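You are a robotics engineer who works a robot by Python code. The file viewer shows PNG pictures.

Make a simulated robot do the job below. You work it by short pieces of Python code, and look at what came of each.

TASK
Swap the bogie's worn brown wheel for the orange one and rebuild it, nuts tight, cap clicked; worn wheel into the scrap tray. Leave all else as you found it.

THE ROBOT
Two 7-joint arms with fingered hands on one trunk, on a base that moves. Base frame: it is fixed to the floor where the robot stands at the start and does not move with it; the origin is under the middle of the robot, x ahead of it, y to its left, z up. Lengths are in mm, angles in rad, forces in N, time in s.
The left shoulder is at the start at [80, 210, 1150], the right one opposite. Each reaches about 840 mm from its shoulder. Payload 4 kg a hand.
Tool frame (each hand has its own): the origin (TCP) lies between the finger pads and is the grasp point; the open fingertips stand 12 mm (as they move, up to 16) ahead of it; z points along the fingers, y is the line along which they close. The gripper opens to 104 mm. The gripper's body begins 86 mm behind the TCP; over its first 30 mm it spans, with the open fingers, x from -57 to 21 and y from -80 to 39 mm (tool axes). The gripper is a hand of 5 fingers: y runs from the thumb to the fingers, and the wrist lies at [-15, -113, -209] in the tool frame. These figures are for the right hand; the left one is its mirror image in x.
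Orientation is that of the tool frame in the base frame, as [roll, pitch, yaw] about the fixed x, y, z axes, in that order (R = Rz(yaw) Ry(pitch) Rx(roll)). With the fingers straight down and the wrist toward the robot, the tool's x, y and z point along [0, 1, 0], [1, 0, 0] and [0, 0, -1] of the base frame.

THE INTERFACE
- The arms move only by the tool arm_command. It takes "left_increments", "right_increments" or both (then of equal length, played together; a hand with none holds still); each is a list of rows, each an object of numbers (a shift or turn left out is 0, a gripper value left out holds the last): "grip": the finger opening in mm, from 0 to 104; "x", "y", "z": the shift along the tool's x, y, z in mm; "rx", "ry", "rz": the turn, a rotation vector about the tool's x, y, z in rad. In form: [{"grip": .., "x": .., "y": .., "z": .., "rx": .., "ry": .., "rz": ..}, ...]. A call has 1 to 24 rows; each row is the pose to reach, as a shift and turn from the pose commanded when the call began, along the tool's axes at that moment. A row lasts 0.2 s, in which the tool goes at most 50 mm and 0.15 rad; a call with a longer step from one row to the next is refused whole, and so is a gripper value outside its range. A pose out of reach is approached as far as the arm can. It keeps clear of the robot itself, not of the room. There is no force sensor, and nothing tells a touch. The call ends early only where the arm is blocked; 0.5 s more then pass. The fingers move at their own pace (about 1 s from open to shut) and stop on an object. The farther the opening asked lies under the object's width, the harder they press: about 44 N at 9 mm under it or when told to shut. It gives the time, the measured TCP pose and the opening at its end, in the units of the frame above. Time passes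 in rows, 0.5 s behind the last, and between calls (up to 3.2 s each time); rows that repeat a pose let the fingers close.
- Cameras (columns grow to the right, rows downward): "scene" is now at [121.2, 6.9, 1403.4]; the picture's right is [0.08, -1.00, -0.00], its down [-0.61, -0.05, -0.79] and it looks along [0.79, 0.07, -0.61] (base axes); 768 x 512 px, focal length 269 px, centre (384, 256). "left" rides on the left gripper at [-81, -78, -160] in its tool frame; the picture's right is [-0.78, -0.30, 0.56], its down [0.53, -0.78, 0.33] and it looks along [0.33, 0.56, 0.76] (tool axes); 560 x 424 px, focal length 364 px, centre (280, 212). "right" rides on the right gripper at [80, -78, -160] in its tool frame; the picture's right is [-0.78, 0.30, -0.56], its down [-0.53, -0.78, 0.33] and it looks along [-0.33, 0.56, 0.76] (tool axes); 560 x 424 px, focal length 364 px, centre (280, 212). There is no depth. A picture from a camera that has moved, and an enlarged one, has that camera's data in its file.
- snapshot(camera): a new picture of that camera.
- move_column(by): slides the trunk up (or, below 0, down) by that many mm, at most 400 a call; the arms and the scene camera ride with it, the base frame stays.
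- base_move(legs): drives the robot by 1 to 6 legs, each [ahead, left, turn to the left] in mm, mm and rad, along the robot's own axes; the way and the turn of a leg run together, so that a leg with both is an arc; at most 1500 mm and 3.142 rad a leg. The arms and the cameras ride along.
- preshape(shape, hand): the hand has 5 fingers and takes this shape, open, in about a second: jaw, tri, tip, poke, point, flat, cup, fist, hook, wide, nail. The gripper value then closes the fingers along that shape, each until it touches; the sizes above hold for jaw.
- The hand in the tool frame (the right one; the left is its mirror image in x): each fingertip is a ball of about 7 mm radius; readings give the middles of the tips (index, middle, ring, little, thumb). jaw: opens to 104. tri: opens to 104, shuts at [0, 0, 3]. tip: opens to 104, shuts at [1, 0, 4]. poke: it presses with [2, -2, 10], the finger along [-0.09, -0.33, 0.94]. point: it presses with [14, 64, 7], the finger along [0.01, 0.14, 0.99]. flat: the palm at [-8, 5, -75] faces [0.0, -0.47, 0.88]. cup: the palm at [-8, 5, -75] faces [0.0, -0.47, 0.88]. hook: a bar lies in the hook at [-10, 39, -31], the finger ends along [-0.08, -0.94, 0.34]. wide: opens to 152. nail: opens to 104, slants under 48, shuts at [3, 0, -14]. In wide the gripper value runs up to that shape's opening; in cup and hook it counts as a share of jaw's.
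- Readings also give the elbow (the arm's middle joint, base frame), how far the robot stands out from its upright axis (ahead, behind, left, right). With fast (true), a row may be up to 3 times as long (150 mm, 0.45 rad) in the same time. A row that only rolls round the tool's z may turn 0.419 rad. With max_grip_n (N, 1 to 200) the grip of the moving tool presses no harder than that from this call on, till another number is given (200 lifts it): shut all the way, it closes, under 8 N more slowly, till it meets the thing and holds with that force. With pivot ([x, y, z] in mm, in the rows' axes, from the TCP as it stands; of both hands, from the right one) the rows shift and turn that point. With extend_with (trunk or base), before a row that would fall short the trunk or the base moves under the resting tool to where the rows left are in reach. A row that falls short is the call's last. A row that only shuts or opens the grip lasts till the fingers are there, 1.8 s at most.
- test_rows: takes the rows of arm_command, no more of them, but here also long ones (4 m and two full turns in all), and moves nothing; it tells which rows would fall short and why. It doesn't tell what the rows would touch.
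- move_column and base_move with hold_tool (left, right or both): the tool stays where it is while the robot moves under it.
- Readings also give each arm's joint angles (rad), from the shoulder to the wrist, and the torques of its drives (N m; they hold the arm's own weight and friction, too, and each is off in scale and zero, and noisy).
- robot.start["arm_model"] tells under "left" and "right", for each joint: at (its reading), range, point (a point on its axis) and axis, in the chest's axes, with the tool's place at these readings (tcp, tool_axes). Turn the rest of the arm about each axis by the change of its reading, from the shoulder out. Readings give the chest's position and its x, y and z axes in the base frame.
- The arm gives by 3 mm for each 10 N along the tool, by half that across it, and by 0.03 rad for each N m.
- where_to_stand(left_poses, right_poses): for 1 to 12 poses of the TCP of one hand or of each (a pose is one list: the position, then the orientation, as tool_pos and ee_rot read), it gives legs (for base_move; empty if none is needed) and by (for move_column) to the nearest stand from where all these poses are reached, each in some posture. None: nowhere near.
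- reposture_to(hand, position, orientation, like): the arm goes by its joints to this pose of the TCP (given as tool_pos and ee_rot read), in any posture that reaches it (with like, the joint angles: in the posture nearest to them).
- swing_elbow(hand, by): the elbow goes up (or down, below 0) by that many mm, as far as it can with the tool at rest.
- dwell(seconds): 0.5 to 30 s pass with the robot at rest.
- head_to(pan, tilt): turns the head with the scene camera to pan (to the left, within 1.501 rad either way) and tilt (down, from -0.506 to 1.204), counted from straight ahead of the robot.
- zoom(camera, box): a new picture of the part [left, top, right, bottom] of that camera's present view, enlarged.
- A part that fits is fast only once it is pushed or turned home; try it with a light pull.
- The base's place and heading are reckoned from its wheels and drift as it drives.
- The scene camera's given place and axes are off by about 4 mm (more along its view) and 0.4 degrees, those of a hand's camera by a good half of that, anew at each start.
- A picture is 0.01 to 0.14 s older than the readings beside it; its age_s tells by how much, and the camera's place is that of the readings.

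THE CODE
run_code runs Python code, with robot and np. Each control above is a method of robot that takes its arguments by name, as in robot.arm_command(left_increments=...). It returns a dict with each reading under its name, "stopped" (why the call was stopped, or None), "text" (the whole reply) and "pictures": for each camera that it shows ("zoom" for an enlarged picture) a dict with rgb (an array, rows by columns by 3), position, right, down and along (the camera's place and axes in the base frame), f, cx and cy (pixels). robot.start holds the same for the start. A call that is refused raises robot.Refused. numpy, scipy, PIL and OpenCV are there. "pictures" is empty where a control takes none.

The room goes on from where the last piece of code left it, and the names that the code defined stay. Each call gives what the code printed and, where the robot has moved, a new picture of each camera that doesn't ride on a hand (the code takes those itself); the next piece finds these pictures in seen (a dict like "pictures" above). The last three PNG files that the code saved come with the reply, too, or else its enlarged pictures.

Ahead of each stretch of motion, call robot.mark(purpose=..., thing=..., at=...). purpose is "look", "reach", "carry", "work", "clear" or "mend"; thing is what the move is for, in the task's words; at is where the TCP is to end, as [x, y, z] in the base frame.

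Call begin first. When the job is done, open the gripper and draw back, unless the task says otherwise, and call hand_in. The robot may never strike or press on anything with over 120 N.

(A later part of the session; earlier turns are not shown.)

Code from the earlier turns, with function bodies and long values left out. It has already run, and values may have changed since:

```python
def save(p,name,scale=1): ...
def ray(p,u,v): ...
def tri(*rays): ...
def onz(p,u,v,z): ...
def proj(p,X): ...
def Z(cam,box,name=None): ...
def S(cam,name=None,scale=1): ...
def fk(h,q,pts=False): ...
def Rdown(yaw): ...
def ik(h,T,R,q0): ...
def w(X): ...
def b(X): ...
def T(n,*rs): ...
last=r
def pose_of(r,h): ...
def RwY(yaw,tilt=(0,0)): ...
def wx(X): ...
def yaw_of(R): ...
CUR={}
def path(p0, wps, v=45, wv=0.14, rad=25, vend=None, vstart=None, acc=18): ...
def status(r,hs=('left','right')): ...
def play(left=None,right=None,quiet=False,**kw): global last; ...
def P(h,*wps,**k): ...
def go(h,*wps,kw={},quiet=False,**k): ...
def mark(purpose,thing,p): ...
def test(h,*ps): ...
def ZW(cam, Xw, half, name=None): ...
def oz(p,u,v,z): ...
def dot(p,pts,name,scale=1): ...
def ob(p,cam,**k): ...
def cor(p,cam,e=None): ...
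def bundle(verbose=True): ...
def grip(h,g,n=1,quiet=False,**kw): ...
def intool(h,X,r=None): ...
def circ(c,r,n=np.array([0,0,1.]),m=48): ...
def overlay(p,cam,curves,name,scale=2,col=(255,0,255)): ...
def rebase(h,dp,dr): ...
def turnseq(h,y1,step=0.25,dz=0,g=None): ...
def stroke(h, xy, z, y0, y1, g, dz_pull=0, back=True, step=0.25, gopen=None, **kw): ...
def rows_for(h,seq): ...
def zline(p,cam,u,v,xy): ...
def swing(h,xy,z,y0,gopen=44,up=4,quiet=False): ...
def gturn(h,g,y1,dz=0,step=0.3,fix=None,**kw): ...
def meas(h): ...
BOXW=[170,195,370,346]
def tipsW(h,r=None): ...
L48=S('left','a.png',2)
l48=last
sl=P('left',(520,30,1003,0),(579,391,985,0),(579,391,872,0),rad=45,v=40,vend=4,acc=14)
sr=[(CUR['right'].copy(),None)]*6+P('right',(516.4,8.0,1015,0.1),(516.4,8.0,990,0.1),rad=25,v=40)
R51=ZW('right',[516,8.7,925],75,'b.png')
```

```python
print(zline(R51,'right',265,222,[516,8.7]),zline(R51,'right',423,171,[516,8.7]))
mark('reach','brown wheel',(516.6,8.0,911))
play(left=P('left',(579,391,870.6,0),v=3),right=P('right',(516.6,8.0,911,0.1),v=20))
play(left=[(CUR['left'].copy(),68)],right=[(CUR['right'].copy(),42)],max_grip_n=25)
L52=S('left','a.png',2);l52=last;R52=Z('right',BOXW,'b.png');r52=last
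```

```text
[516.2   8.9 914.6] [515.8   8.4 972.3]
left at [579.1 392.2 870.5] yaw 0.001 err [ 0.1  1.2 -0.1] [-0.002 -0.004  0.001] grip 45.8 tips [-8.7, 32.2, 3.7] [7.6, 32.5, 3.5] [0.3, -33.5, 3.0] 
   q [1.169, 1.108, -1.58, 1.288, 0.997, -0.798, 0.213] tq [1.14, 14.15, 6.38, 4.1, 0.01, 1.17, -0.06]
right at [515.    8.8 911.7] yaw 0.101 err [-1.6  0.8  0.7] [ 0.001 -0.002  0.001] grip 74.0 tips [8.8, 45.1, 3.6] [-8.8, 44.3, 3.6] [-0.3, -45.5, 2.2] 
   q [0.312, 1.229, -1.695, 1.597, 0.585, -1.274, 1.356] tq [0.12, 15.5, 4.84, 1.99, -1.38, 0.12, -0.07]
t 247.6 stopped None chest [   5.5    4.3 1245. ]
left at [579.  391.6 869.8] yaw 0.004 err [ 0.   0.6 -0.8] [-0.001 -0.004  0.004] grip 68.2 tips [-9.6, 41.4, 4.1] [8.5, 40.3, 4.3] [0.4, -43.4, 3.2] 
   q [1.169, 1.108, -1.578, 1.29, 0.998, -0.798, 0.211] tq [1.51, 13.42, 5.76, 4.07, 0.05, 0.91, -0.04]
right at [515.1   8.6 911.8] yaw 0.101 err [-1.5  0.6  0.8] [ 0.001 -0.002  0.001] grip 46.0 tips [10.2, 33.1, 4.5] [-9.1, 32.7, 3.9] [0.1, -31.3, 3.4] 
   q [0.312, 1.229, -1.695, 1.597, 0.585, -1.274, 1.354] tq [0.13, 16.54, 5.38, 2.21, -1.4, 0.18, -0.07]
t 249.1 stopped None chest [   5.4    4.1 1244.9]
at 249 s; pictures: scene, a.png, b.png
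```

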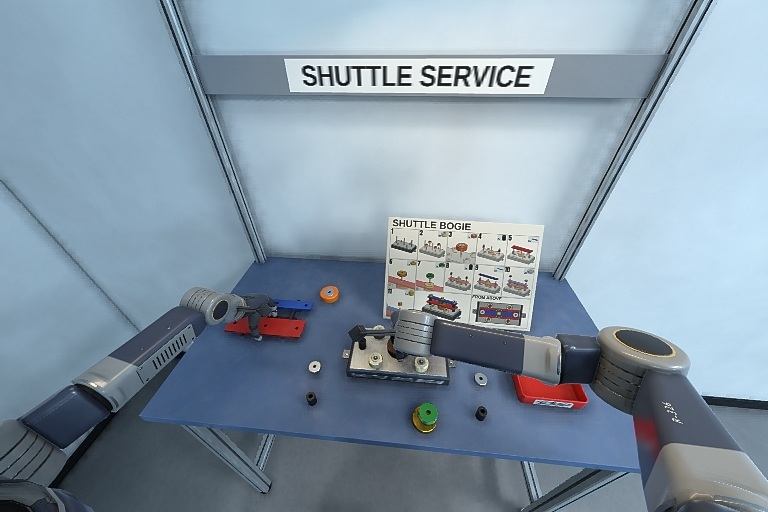

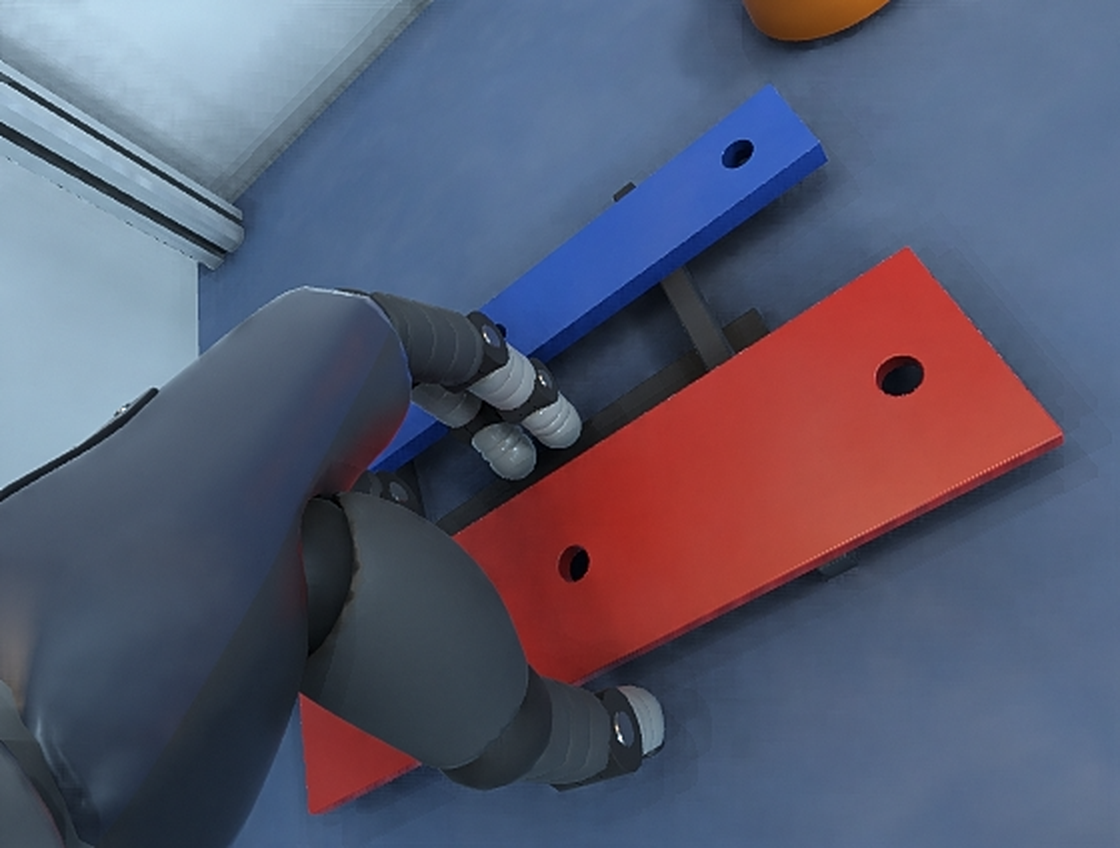

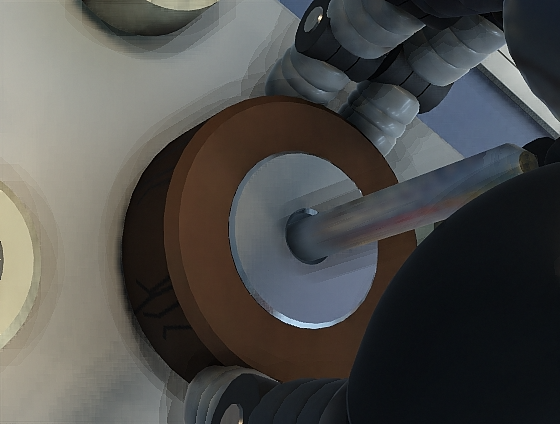

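```python
test('left',(579,391,920,0),(716,240,920,-0.1),(716,240,871,-0.1))
mark('carry','brown wheel',(476,-332,876))
sl=P('left',(579,391,895,0),v=10,vstart=4,vend=10);sl+=path(sl[-1][0],[(585,385,930,0),(717,239.6,930,-0.1,74),(717,239.6,905,-0.1)],v=40,rad=25)
play(right=P('right',(516.6,8.0,1005,0.1),v=14,vstart=3),left=sl)
R53=Z('right',BOXW,'a.png');L53=ZW('left',[716,240,870],75,'b.png');s53=ZW('scene',[476,-332,870],64,'c.png')
```

```text
every row is in reach
left fingertips at the last pose, as now bent (base frame): [[1151.0, 258.0, 866.0], [1150.0, 275.0, 866.0], [1102.0, 290.0, 928.0], [1099.0, 300.0, 934.0], [1066.0, 262.0, 867.0]]
left at [716.8 238.8 905.1] yaw -0.099 err [-0.2 -0.8  0.1] [0.    0.001 0.001] grip 73.9 tips [-7.5, 44.2, 3.9] [7.6, 44.1, 4.0] [-0.3, -45.1, 3.3] 
   q [0.506, 1.253, -1.433, 0.796, 1.091, -0.812, 0.262] tq [1.92, 17.37, 4.87, 3.51, -0.12, 1.03, -0.06]
right at [ 516.     7.8 1005.9] yaw 0.101 err [-0.6 -0.2  0.9] [ 0.001 -0.002  0.001] grip 46.2 tips [9.0, 32.1, 3.7] [-9.2, 31.8, 4.0] [-0.3, -33.0, 2.7] 
   q [0.309, 1.398, -1.517, 1.681, 0.782, -1.442, 1.278] tq [0.03, 16.52, 5.62, 1.12, -1.4, 0.25, -0.08]
t 251.8 stopped None chest [   5.2    3.5 1243.7]
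at 252 s; pictures: scene, a.png, b.png, c.png
```

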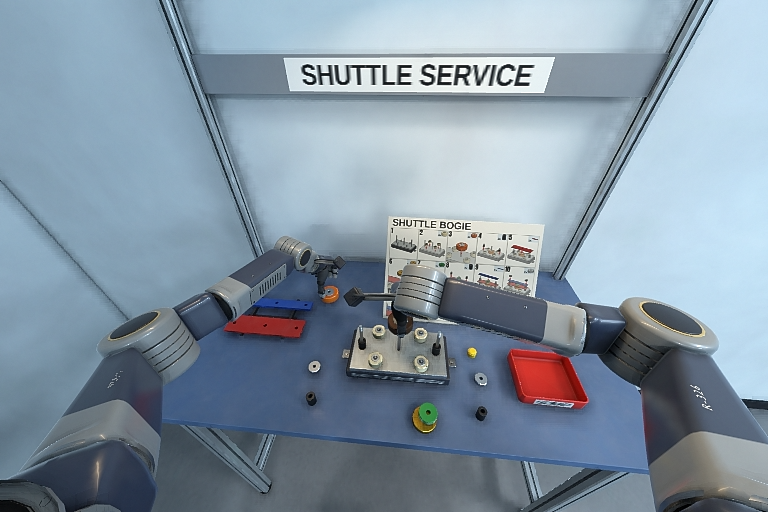

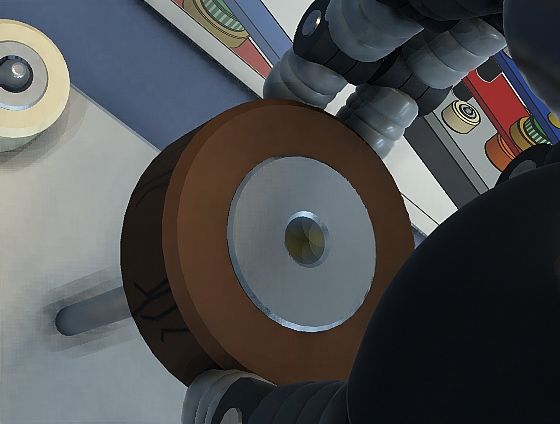

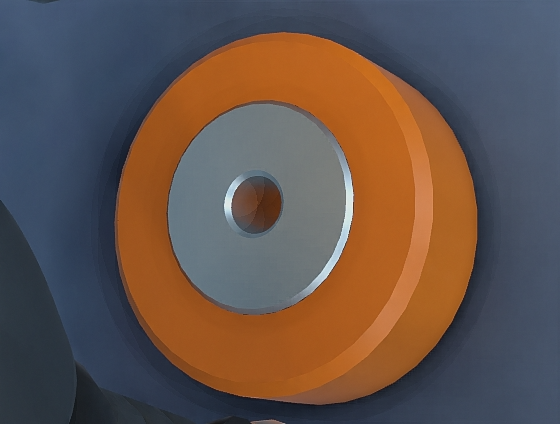

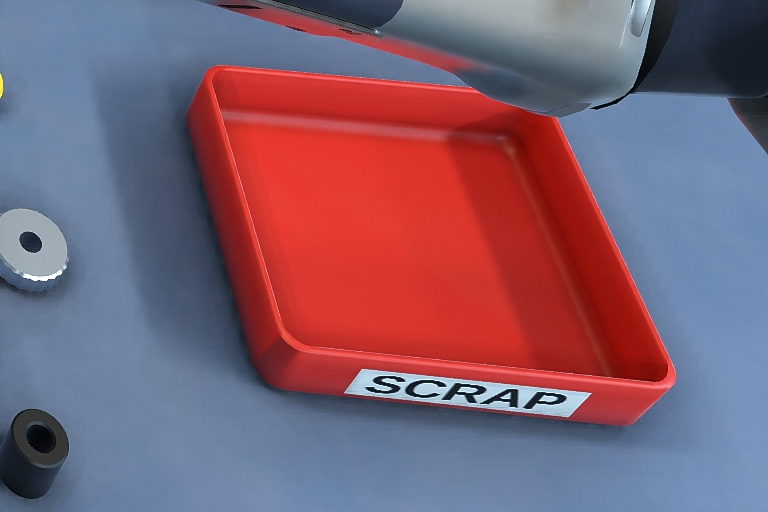

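```python
q=cor(s53,'scene')
A=oz(q,266,392,849.5);B=oz(q,642,429,849.5);print(A,B)
print(zline(s53,'scene',283,352,A[:2]),zline(s53,'scene',681,387,B[:2]))
for z in (885,): print([oz(q,u,v,z) for u,v in [(283,352),(681,387),(204,63)]])
X=oz(cor(L53,'left'),254,203,874.8);print(X,intool('left',X))
ob(L53,'left',orange=(254,203))
```

```text
[ 427.51 -274.68  849.5 ] [ 425.53 -410.66  849.5 ]
[ 429.3 -272.8  878.1] [ 426.2 -410.2  882.6]
[array([ 425.83, -269.62,  885.  ]), array([ 425.02, -408.57,  885.  ]), array([ 546.38, -274.61,  885.  ])]
[716.47 240.   874.8 ] [ 1.14 -0.38 30.3 ]
at 252 s; pictures: none, as the robot has not moved
```

```python
sr=P('right',(510,-20,1012,0.1),(487.5,-343,1000,0.05),(487.5,-343,874.5,0.05),rad=45,v=42,vend=4)
play(right=sr,left=P('left',(716.8,240.4,871.3,-0.1),v=12))
R54=S('right','a.png');L54=Z('left',[190,195,390,346],'b.png')
```

```text
left at [716.2 240.9 870.6] yaw -0.099 err [-0.6  0.5 -0.7] [0.001 0.    0.001] grip 73.9 tips [-7.5, 44.2, 3.9] [7.6, 44.1, 4.0] [-0.3, -45.1, 3.3] 
   q [0.483, 1.197, -1.44, 0.73, 1.082, -0.74, 0.23] tq [1.19, 16.97, 4.5, 3.19, -0.06, 0.89, -0.04]
right at [ 487.6 -339.6  875.4] yaw 0.049 err [0.1 3.4 0.9] [ 0.001 -0.006 -0.001] grip 46.1 tips [9.0, 32.1, 3.7] [-9.2, 31.8, 4.0] [-0.3, -33.0, 2.7] 
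   q [1.442, 1.136, -1.81, 1.709, 0.843, -0.803, 0.431] tq [-0.11, 13.14, 5.47, 2.66, -0.62, 0.6, -0.02]
t 255.7 stopped None chest [   5.9    1.7 1244.3]
at 256 s; pictures: scene, a.png, b.png
```

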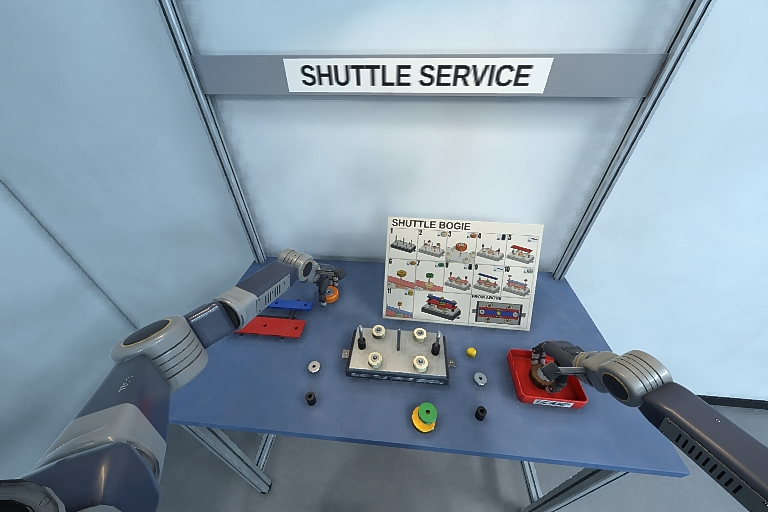

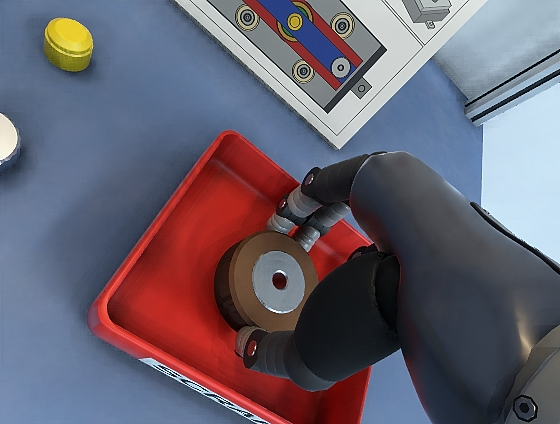

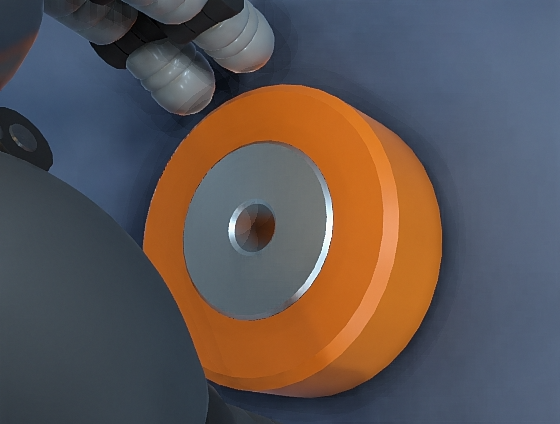

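```python
p=CUR['right'].copy();p[2]-=1.5
mark('reach','orange wheel',CUR['left'])
play(right=[(p,None),(p,None),(p,62)],left=[(CUR['left'].copy(),None)]*2+[(CUR['left'].copy(),42)],max_grip_n=25)
BOXWL=[190,195,390,346]
L55=Z('left',BOXWL,'a.png');l55=last
def depart(h,dz,*wps,v=42,rad=40,vend=None,v0=9):
    p=CUR[h].copy();p[2]+=dz
    s=P(h,p,v=v0,vstart=4,vend=v0,acc=6)
    return s+path(s[-1][0],wps,v=v,rad=rad,vstart=v0,vend=vend,acc=12)
mark('carry','orange wheel',(516.8,8.5,1001))
sl=depart('left',12,(700,225,1015,-0.1),(517,8.5,1020,0),(517,8.5,1001,0),vend=4)
sr=depart('right',30,(487,-340,970,0.1),(480,-215,1010,0.9))
play(left=sl,right=sr)
L56=Z('left',BOXWL,'b.png');R56=ZW('right',[516,8.7,985],60,'c.png')
```

```text
left at [716.1 241.2 870.4] yaw -0.099 err [-0.7  0.8 -0.9] [0.001 0.    0.001] grip 45.8 tips [-8.8, 32.1, 3.5] [9.5, 31.6, 4.7] [-1.0, -32.8, 3.3] 
   q [0.483, 1.197, -1.44, 0.728, 1.084, -0.74, 0.229] tq [0.95, 17.12, 4.65, 3.48, 0.08, 0.98, -0.01]
right at [ 487.3 -341.5  873.4] yaw 0.049 err [-0.2  1.5  0.4] [ 0.001 -0.004 -0.001] grip 64.2 tips [9.2, 38.1, 4.2] [-7.9, 42.2, 4.0] [0.1, -39.2, 3.3] 
   q [1.443, 1.133, -1.812, 1.707, 0.841, -0.799, 0.429] tq [-0.08, 13.41, 5.36, 2.89, -0.51, 0.67, -0.1]
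t 257.4 stopped None chest [   5.9    1.9 1244.3]
left at [ 516.2    8.  1000. ] yaw -0.003 err [-0.8 -0.5 -1. ] [ 0.002 -0.002 -0.003] grip 47.2 tips [-9.2, 30.8, 4.3] [7.8, 31.2, 3.4] [0.2, -33.7, 2.6] 
   q [0.307, 1.391, -1.527, 1.682, 0.761, -1.496, 1.365] tq [1.06, 13.48, 6.29, 1.76, -0.65, 0.37, -0.09]
right at [ 479.1 -212.9 1010. ] yaw 0.897 err [-0.9  2.1  0. ] [ 0.002 -0.008 -0.003] grip 62.2 tips [9.2, 38.1, 4.2] [-8.7, 37.8, 3.4] [0.1, -39.2, 3.3] 
   q [1.189, 1.401, -1.515, 1.766, 1.641, -1.04, -0.386] tq [0.22, 13.81, 5.42, 1.17, 0.32, 0.58, -0.07]
t 261.1 stopped None chest [5.5000e+00 6.0000e-01 1.2422e+03]
at 261 s; pictures: scene, a.png, b.png, c.png
```

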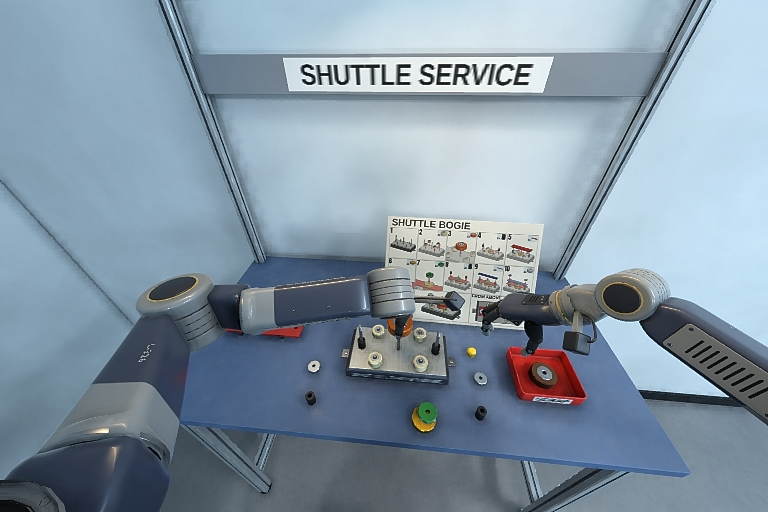

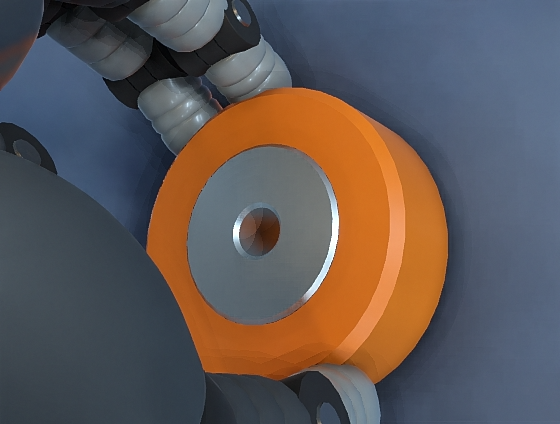

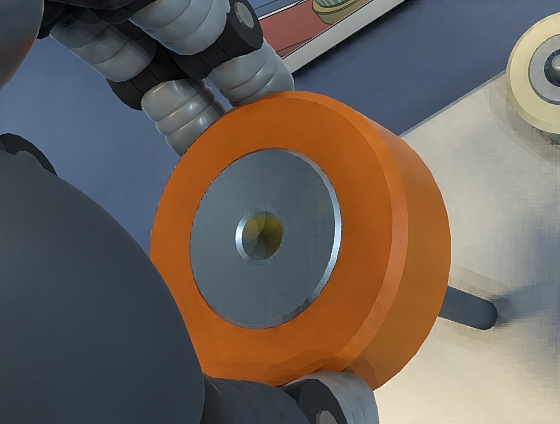

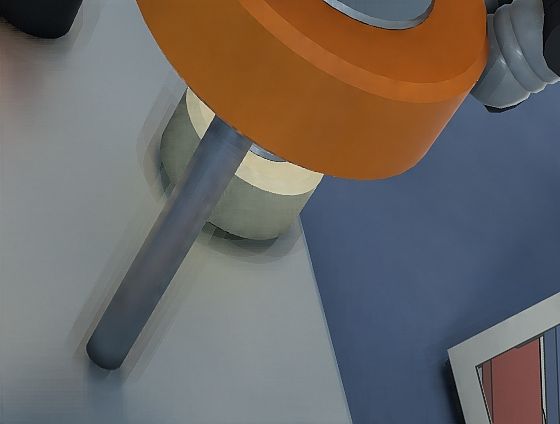

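```python
print('at grasp',intool('left',oz(cor(L55,'left'),257,231,874.8),l55))
X=oz(cor(L56,'left'),260,235,1004.2);print('bore',X,intool('left',X))
cv=[circ([516,8.7,890],4),circ(X,5.2),circ(X-[0,0,2.8],28),circ(X-[0,0,23],28),circ(X,16)]
overlay(L56,'left',cv,'a.png');overlay(R56,'right',cv,'b.png')
```

```text
at grasp [-2.09 -1.12 -4.4 ]
bore [ 514.69    5.8  1004.2 ] [-2.17 -1.47 -4.21]
at 261 s; pictures: a.png, b.png
```

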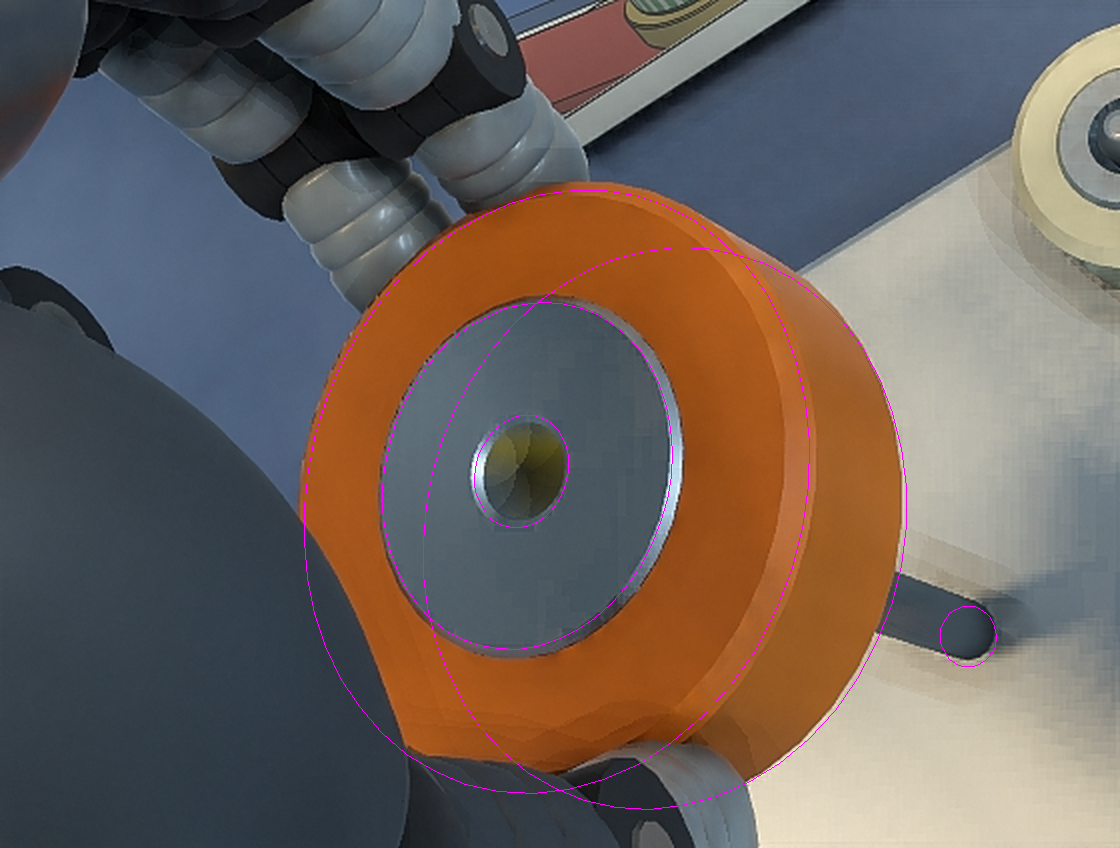

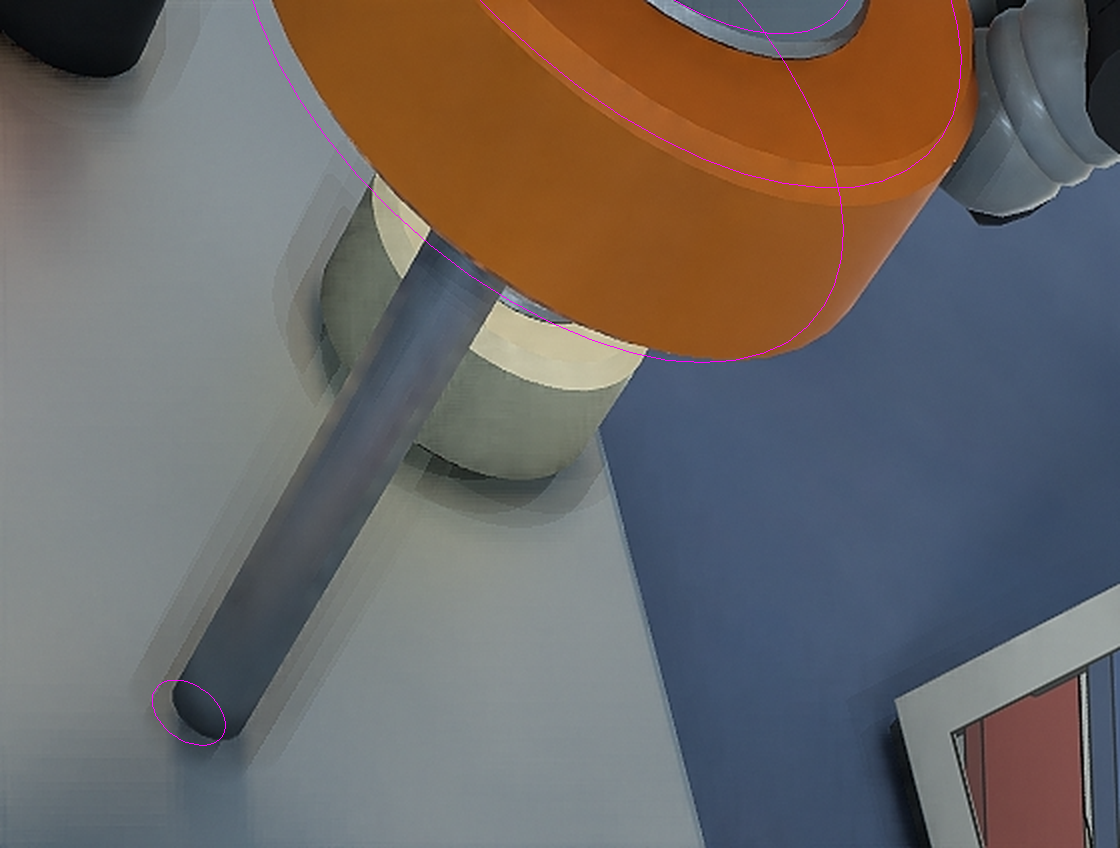

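```python
s56=ZW('scene',[516,8.7,960],32,'a.png')
overlay(s56,'scene',cv+[circ([516,8.7,970],4)],'b.png',scale=1)
Z('right',[130,0,330,100],'c.png')
```

```text
at 261 s; pictures: a.png, b.png, c.png
```

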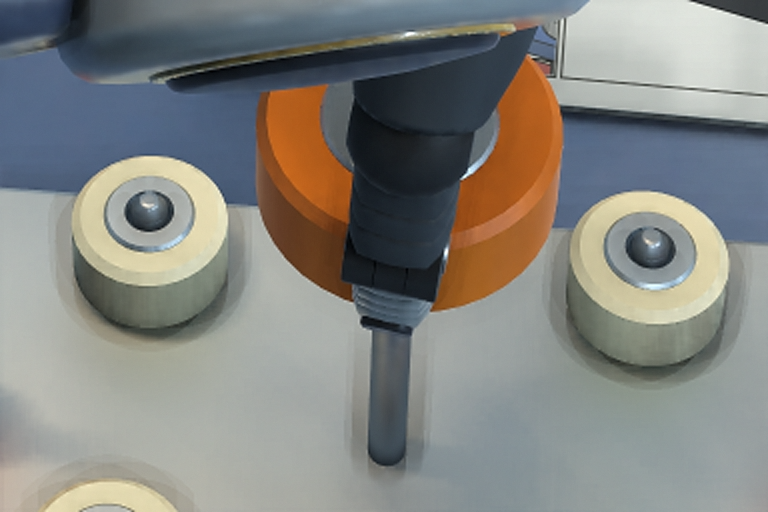

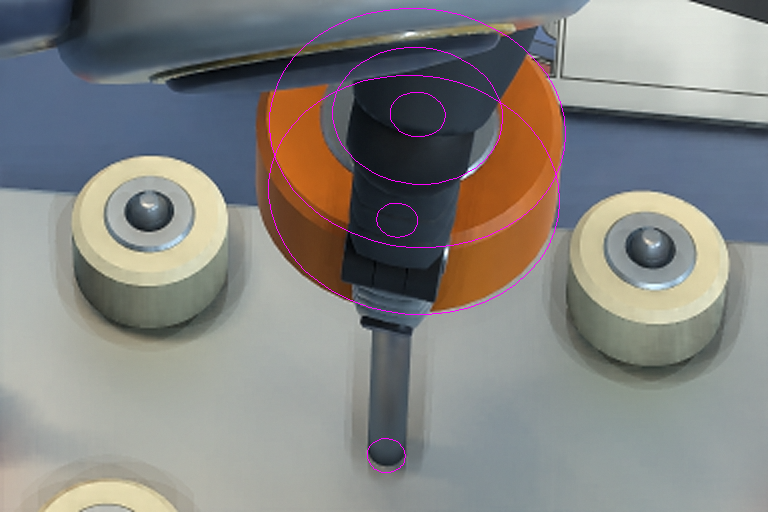

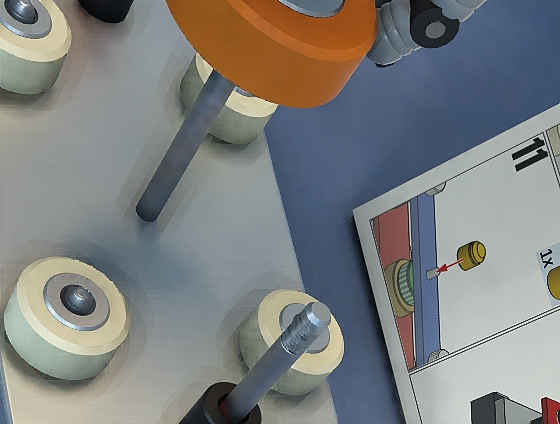

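```python
mark('carry','orange wheel',(517.2,9.7,912))
go('left',(517.2,9.7,997,0),(517.2,9.7,984,0),v=4,rad=1)
L57=Z('left',BOXWL,'a.png')
```

```text
left at [517.1   9.9 983.1] yaw -0.003 err [-0.1  0.2 -0.9] [ 0.002 -0.002 -0.003] grip 45.7 tips [-7.4, 31.1, 4.7] [7.8, 31.2, 3.4] [0.2, -33.7, 2.6] 
   q [0.318, 1.363, -1.567, 1.676, 0.728, -1.459, 1.379] tq [1.18, 12.71, 6.16, 1.74, -0.77, 0.4, -0.12]
t 262.6 stopped None chest [   4.8    1.4 1244.8]
at 263 s; pictures: scene, a.png
```

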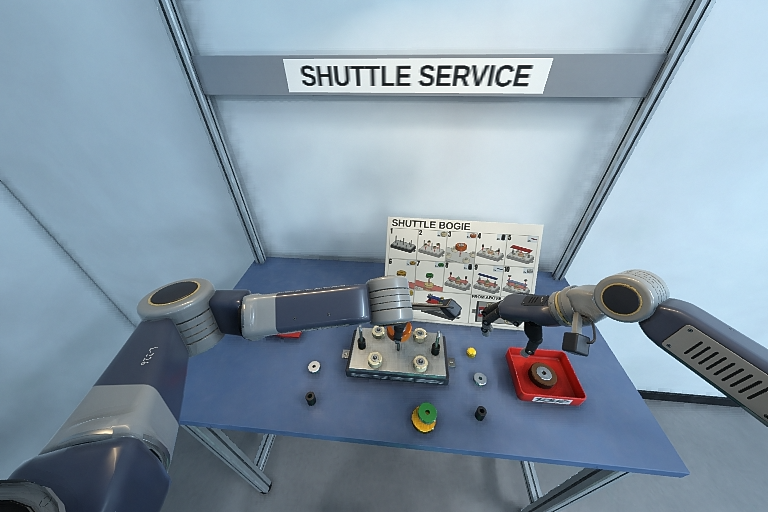

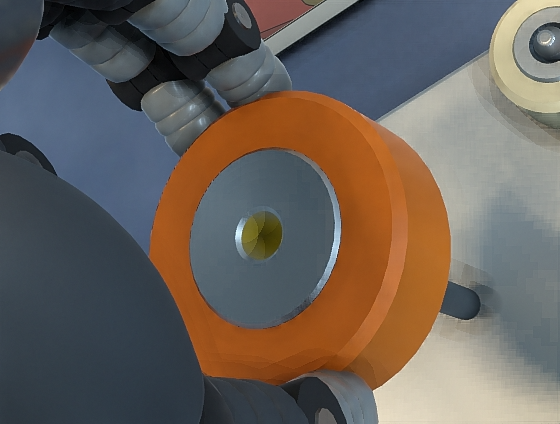

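```python
go('left',(517.0,9.5,913.5,0),v=14,vend=3)
L58=Z('left',BOXWL,'a.png');R58=ZW('right',[516,8.7,905],45,'b.png')
```

```text
left at [516.5   8.5 912.7] yaw -0.003 err [-0.5 -1.  -0.8] [ 0.002 -0.002 -0.003] grip 46.4 tips [-7.4, 31.1, 4.7] [8.7, 30.9, 4.5] [0.2, -33.7, 2.6] 
   q [0.318, 1.234, -1.695, 1.606, 0.581, -1.337, 1.435] tq [0.43, 12.4, 5.91, 3.23, -0.78, 0.25, -0.07]
t 264.2 stopped None chest [7.4000e+00 1.2000e+00 1.2453e+03]
at 264 s; pictures: scene, a.png, b.png
```

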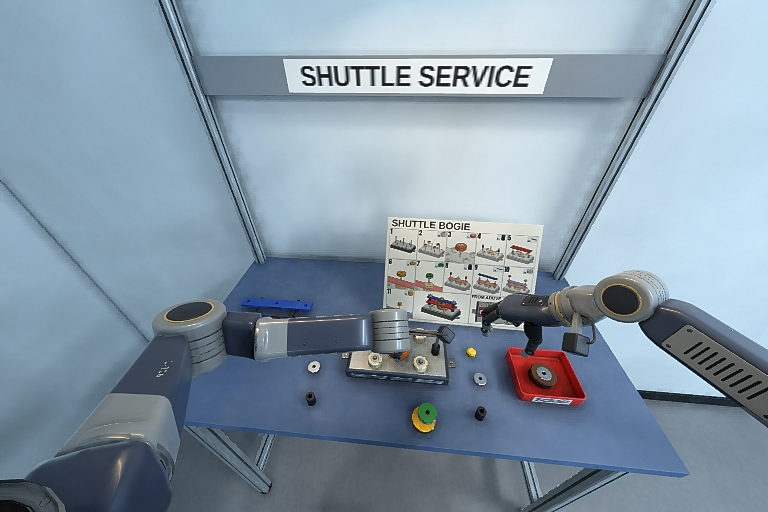

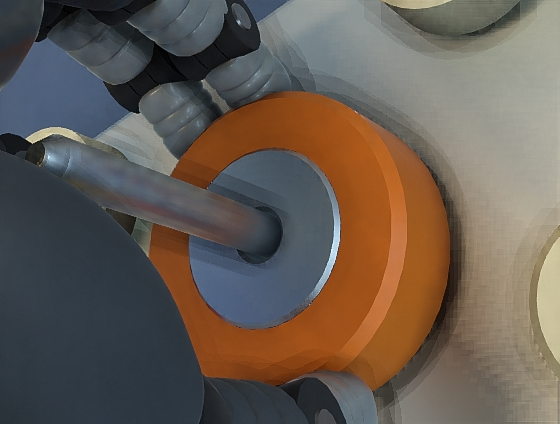

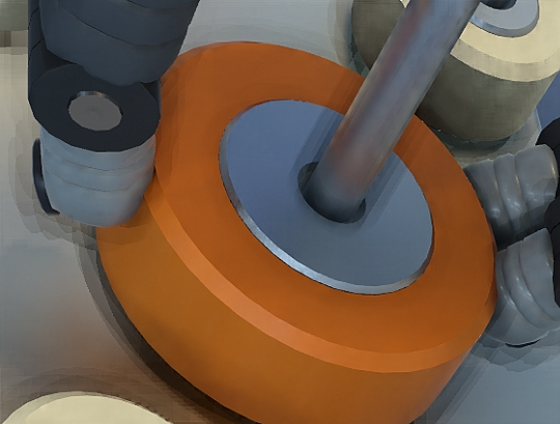

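```python
q=cor(L52,'left');Hc=oz(q,573.5/2,563/2,867.8);Hr=oz(q,900/2,375/2,867.8);d=Hc-Hr
yawp=float(np.arctan2(-d[0],d[1]));print(Hc,Hr,np.linalg.norm(d),yawp,intool('left',Hc,l52))
q=cor(L48,'left');A=oz(q,569/2,557/2,924);B=oz(q,891/2,363/2,924);print(A,B,intool('left',A,l48),intool('left',B,l48))
mark('clear','orange wheel',(517,9.5,1000))
p=CUR['left'].copy();p[2]-=1
play(left=[(p,None),(p,70)],quiet=True)
L59=Z('left',BOXWL,'c.png')
mark('reach','red plate',(579,391,895))
gx,gy=Hc[0]+1.0,Hc[1]-.3
sl=P('left',(517,9.5,992,0),v=22,vstart=4,vend=20,acc=8)
sl+=path(sl[-1][0],[(518,15,1015,0),(gx,gy,980,yawp),(gx,gy,893,yawp)],v=42,vstart=20,rad=45,vend=6)
play(left=sl)
L60=S('left','a.png',2);s60=ZW('scene',[516,7,930],64,'b.png')
```

```text
[576.72 392.08 867.8 ] [575.15 300.01 867.8 ] 92.08338503769286 -0.017050590335698078 [ 0.53 -2.29  1.99]
[518.03   8.68 924.  ] [517.94 -83.84 924.  ] [0.67 2.06 1.89] [-91.85   1.77   1.8 ]
left at [575.3 392.8 892.5] yaw -0.017 err [-2.4  1.  -0.5] [-0.003  0.002  0.   ] grip 70.3 tips [-7.7, 41.5, 4.2] [9.1, 42.3, 4.0] [0.2, -43.7, 3.3] 
   q [1.178, 1.208, -1.627, 1.319, 1.1, -0.796, 0.218] tq [1.52, 14.29, 6.21, 3.52, -0.11, 0.94, -0.05]
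t 270.1 stopped None chest [   4.7    3.4 1241.9]
at 270 s; pictures: scene, c.png, a.png, b.png
```

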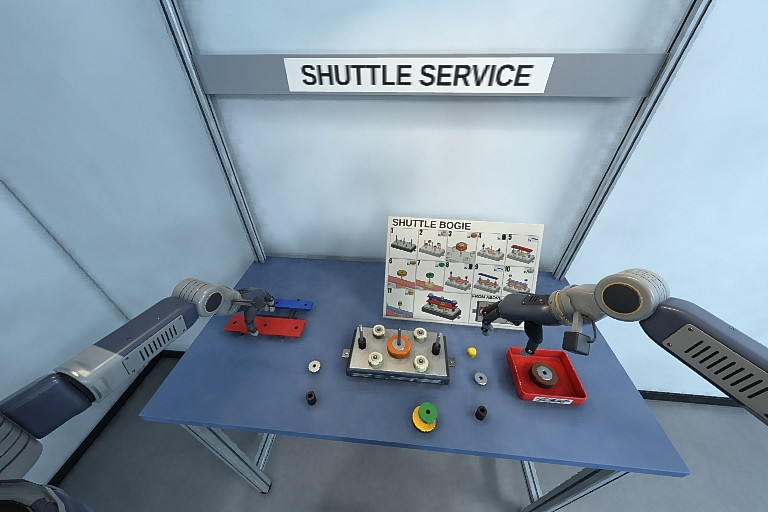

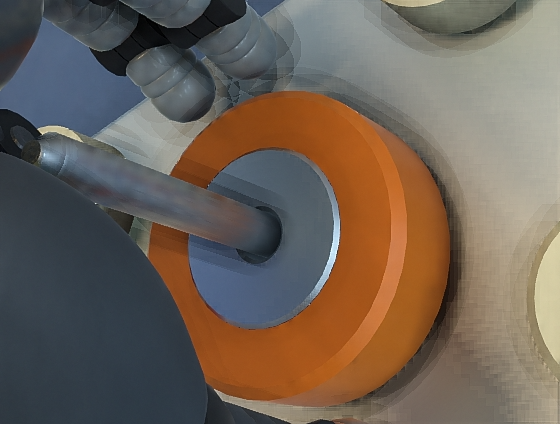

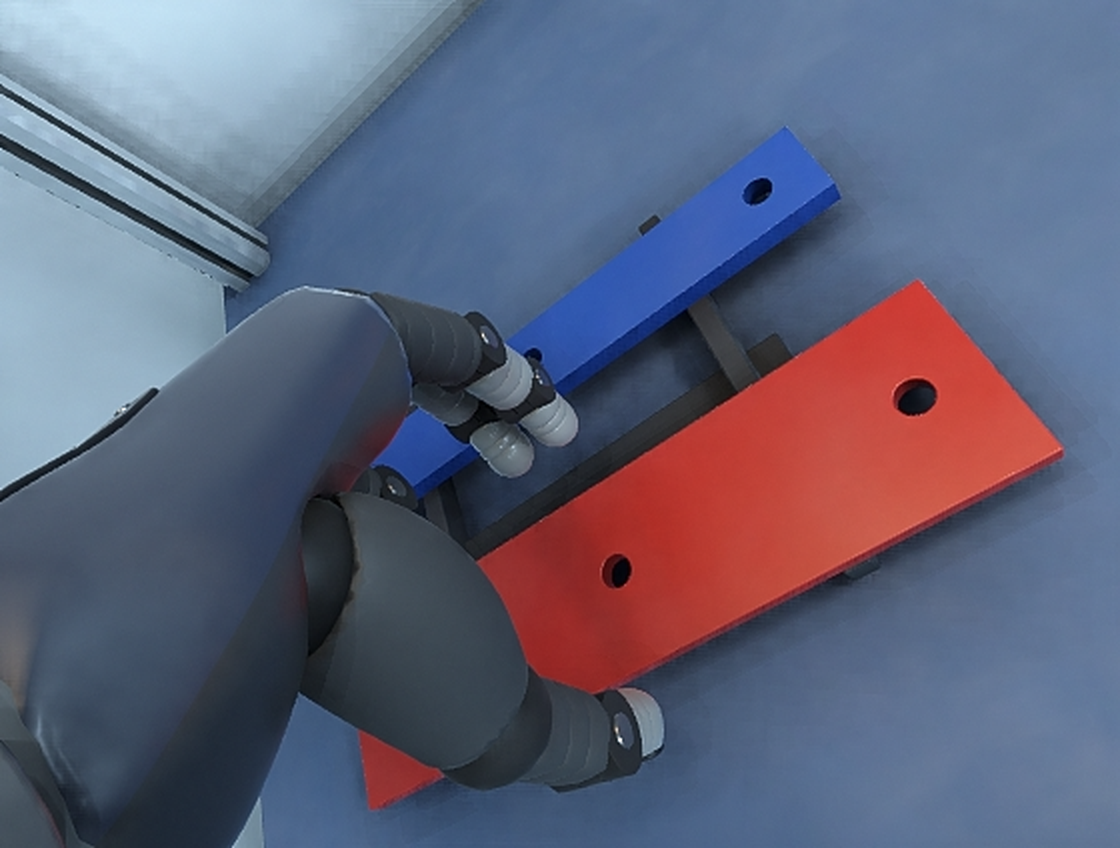

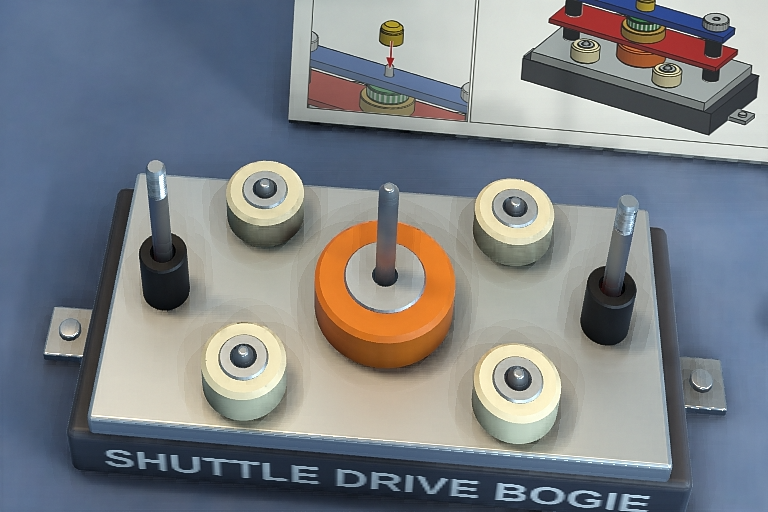

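```python
q=cor(L60,'left');print(oz(q,616/2,571/2,867.8),oz(q,914/2,396/2,867.8))
go('left',(578.2,391.6,870,yawp),v=10)
grip('left',42,max_grip_n=28)
L61=S('left','a.png',2);l61=last
mark('carry','red plate',(517,8.7,988))
play(left=depart('left',12,(575,380,1010,yawp),(517,8.7,1010,0),(517,8.7,988,0),v=36,vend=4,v0=6))
L62=S('left','b.png',2);s62=ZW('scene',[516,7,950],64,'c.png')
```

```text
[576.27 391.33 867.8 ] [574.85 299.33 867.8 ]
left at [576.9 392.3 869.6] yaw -0.015 err [-1.3  0.7 -0.4] [-0.003  0.002  0.002] grip 70.3 tips [-7.7, 41.5, 4.2] [9.1, 42.3, 4.0] [0.2, -43.7, 3.3] 
   q [1.169, 1.162, -1.641, 1.279, 1.073, -0.756, 0.202] tq [1.52, 13.2, 6.02, 2.95, -0.06, 0.99, -0.13]
t 271.2 stopped None chest [   4.7    3.3 1241.9]
left at [575.9 392.4 868.5] yaw -0.015 err [-2.3  0.8 -1.5] [-0.003  0.002  0.002] grip 45.3 tips [-7.5, 32.0, 3.2] [9.2, 31.8, 4.3] [-0.3, -32.0, 2.4] 
   q [1.169, 1.162, -1.641, 1.278, 1.073, -0.756, 0.201] tq [0.68, 14.85, 6.17, 3.35, 0.18, 0.89, -0.15]
t 272.5 stopped None chest [   4.9    3.3 1241.9]
left at [515.1   8.2 987.8] yaw -0.005 err [-1.9 -0.5 -0.2] [-0.001  0.004 -0.005] grip 46.0 tips [-8.7, 31.9, 3.6] [7.3, 32.7, 4.4] [-0.3, -33.2, 3.7] 
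   q [0.311, 1.382, -1.573, 1.674, 0.75, -1.456, 1.388] tq [1.23, 13.96, 6.79, 2.41, -0.89, 0.41, -0.02]
t 277.0 stopped None chest [   6.     1.8 1245.8]
at 277 s; pictures: scene, a.png, b.png, c.png
```

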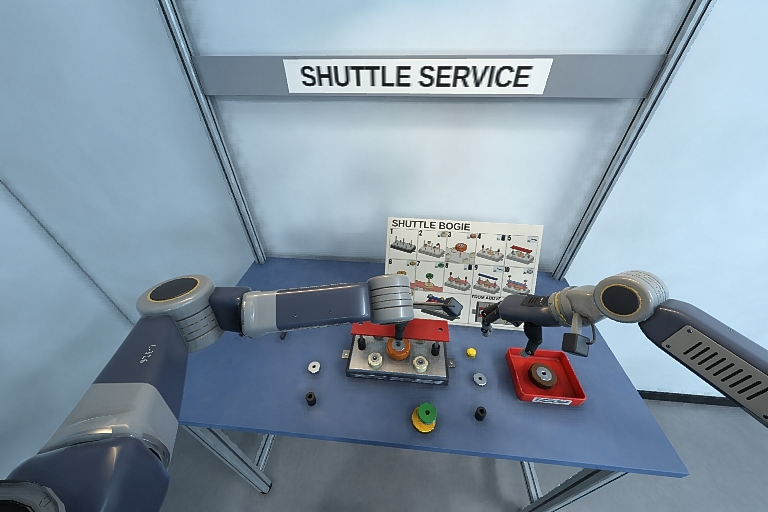

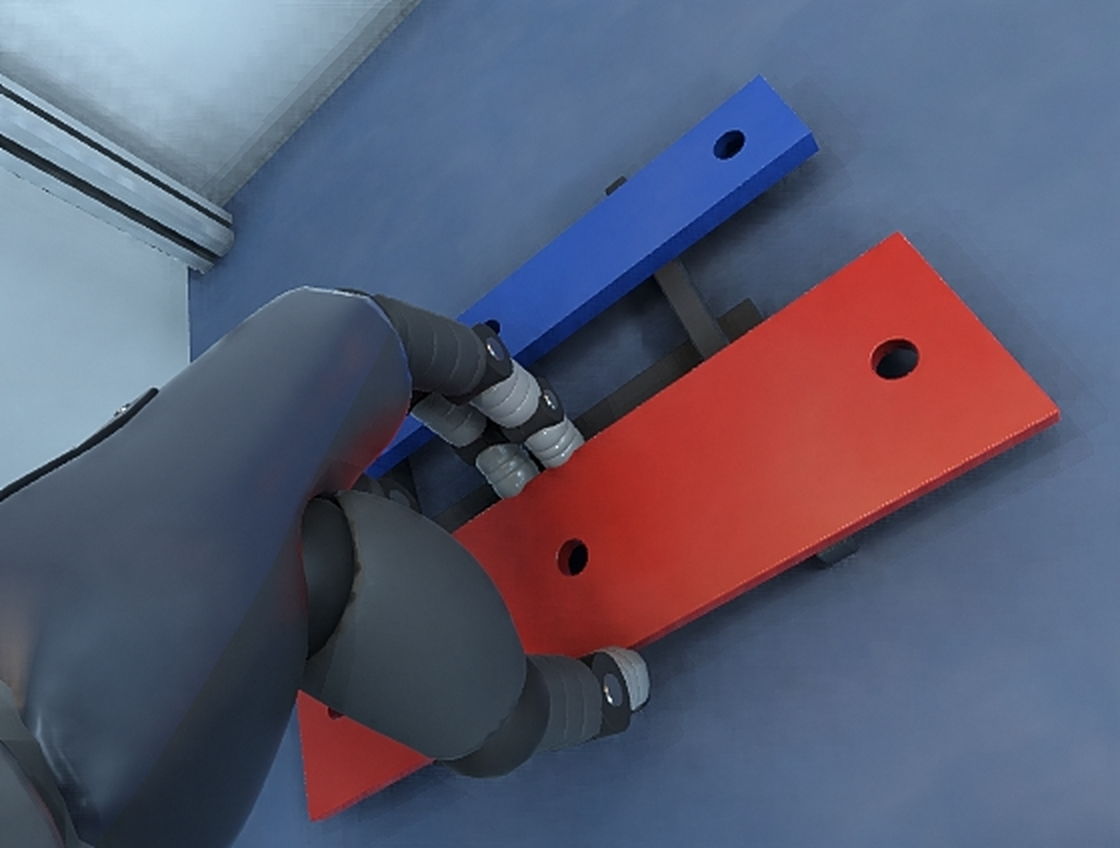

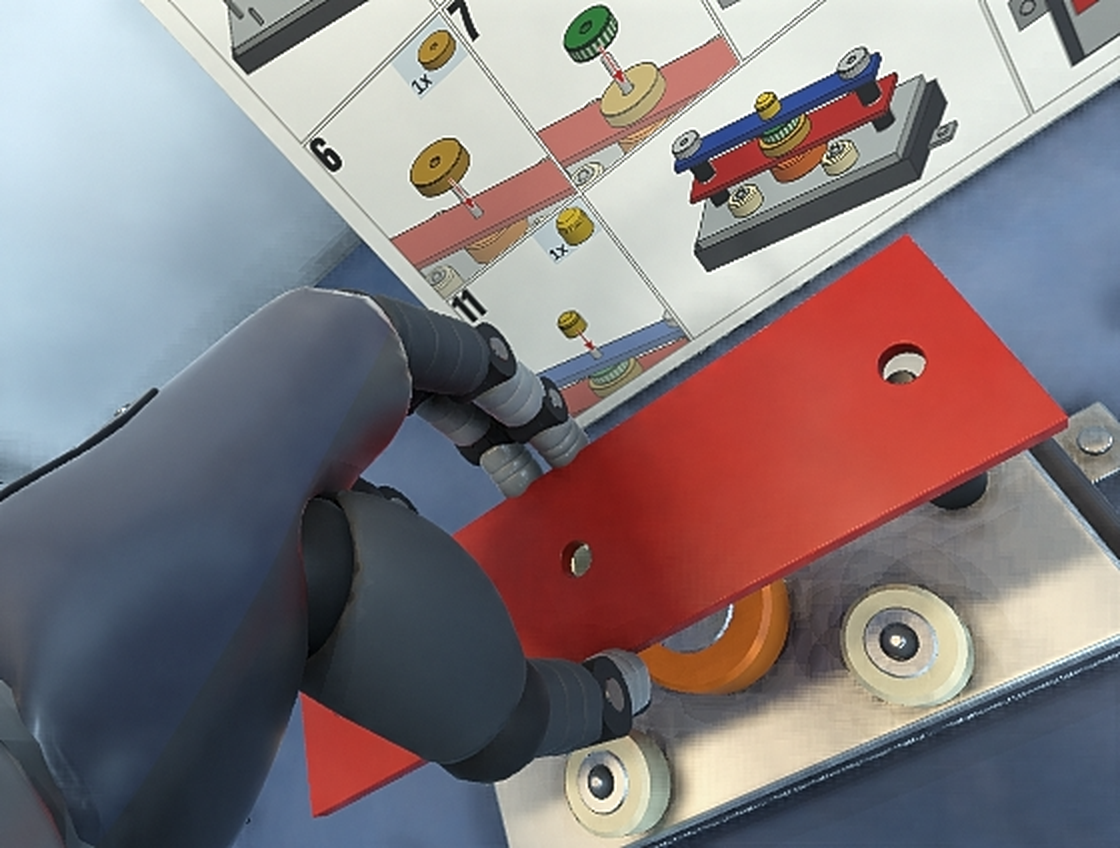

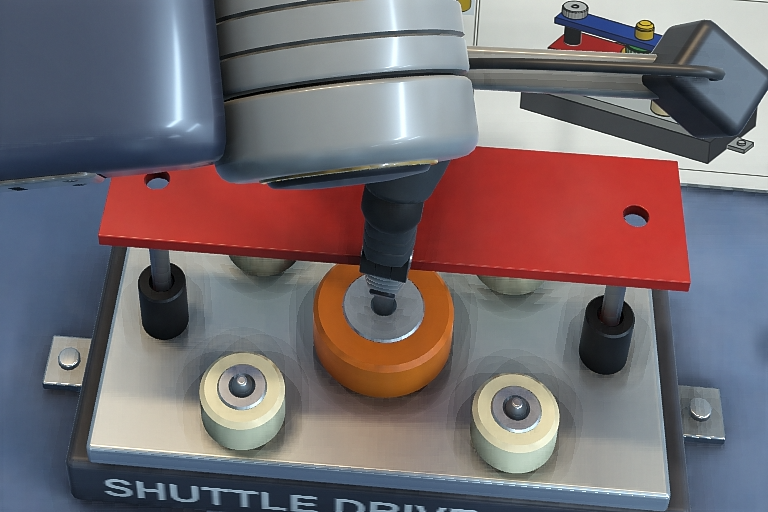

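```python
La=Z('left',[400,105,560,235],'a.png');Lb=Z('left',[135,255,345,420],'b.png');Rb=ZW('right',[516,-84,960],75,'c.png')
```

```text
at 277 s; pictures: a.png, b.png, c.png
```

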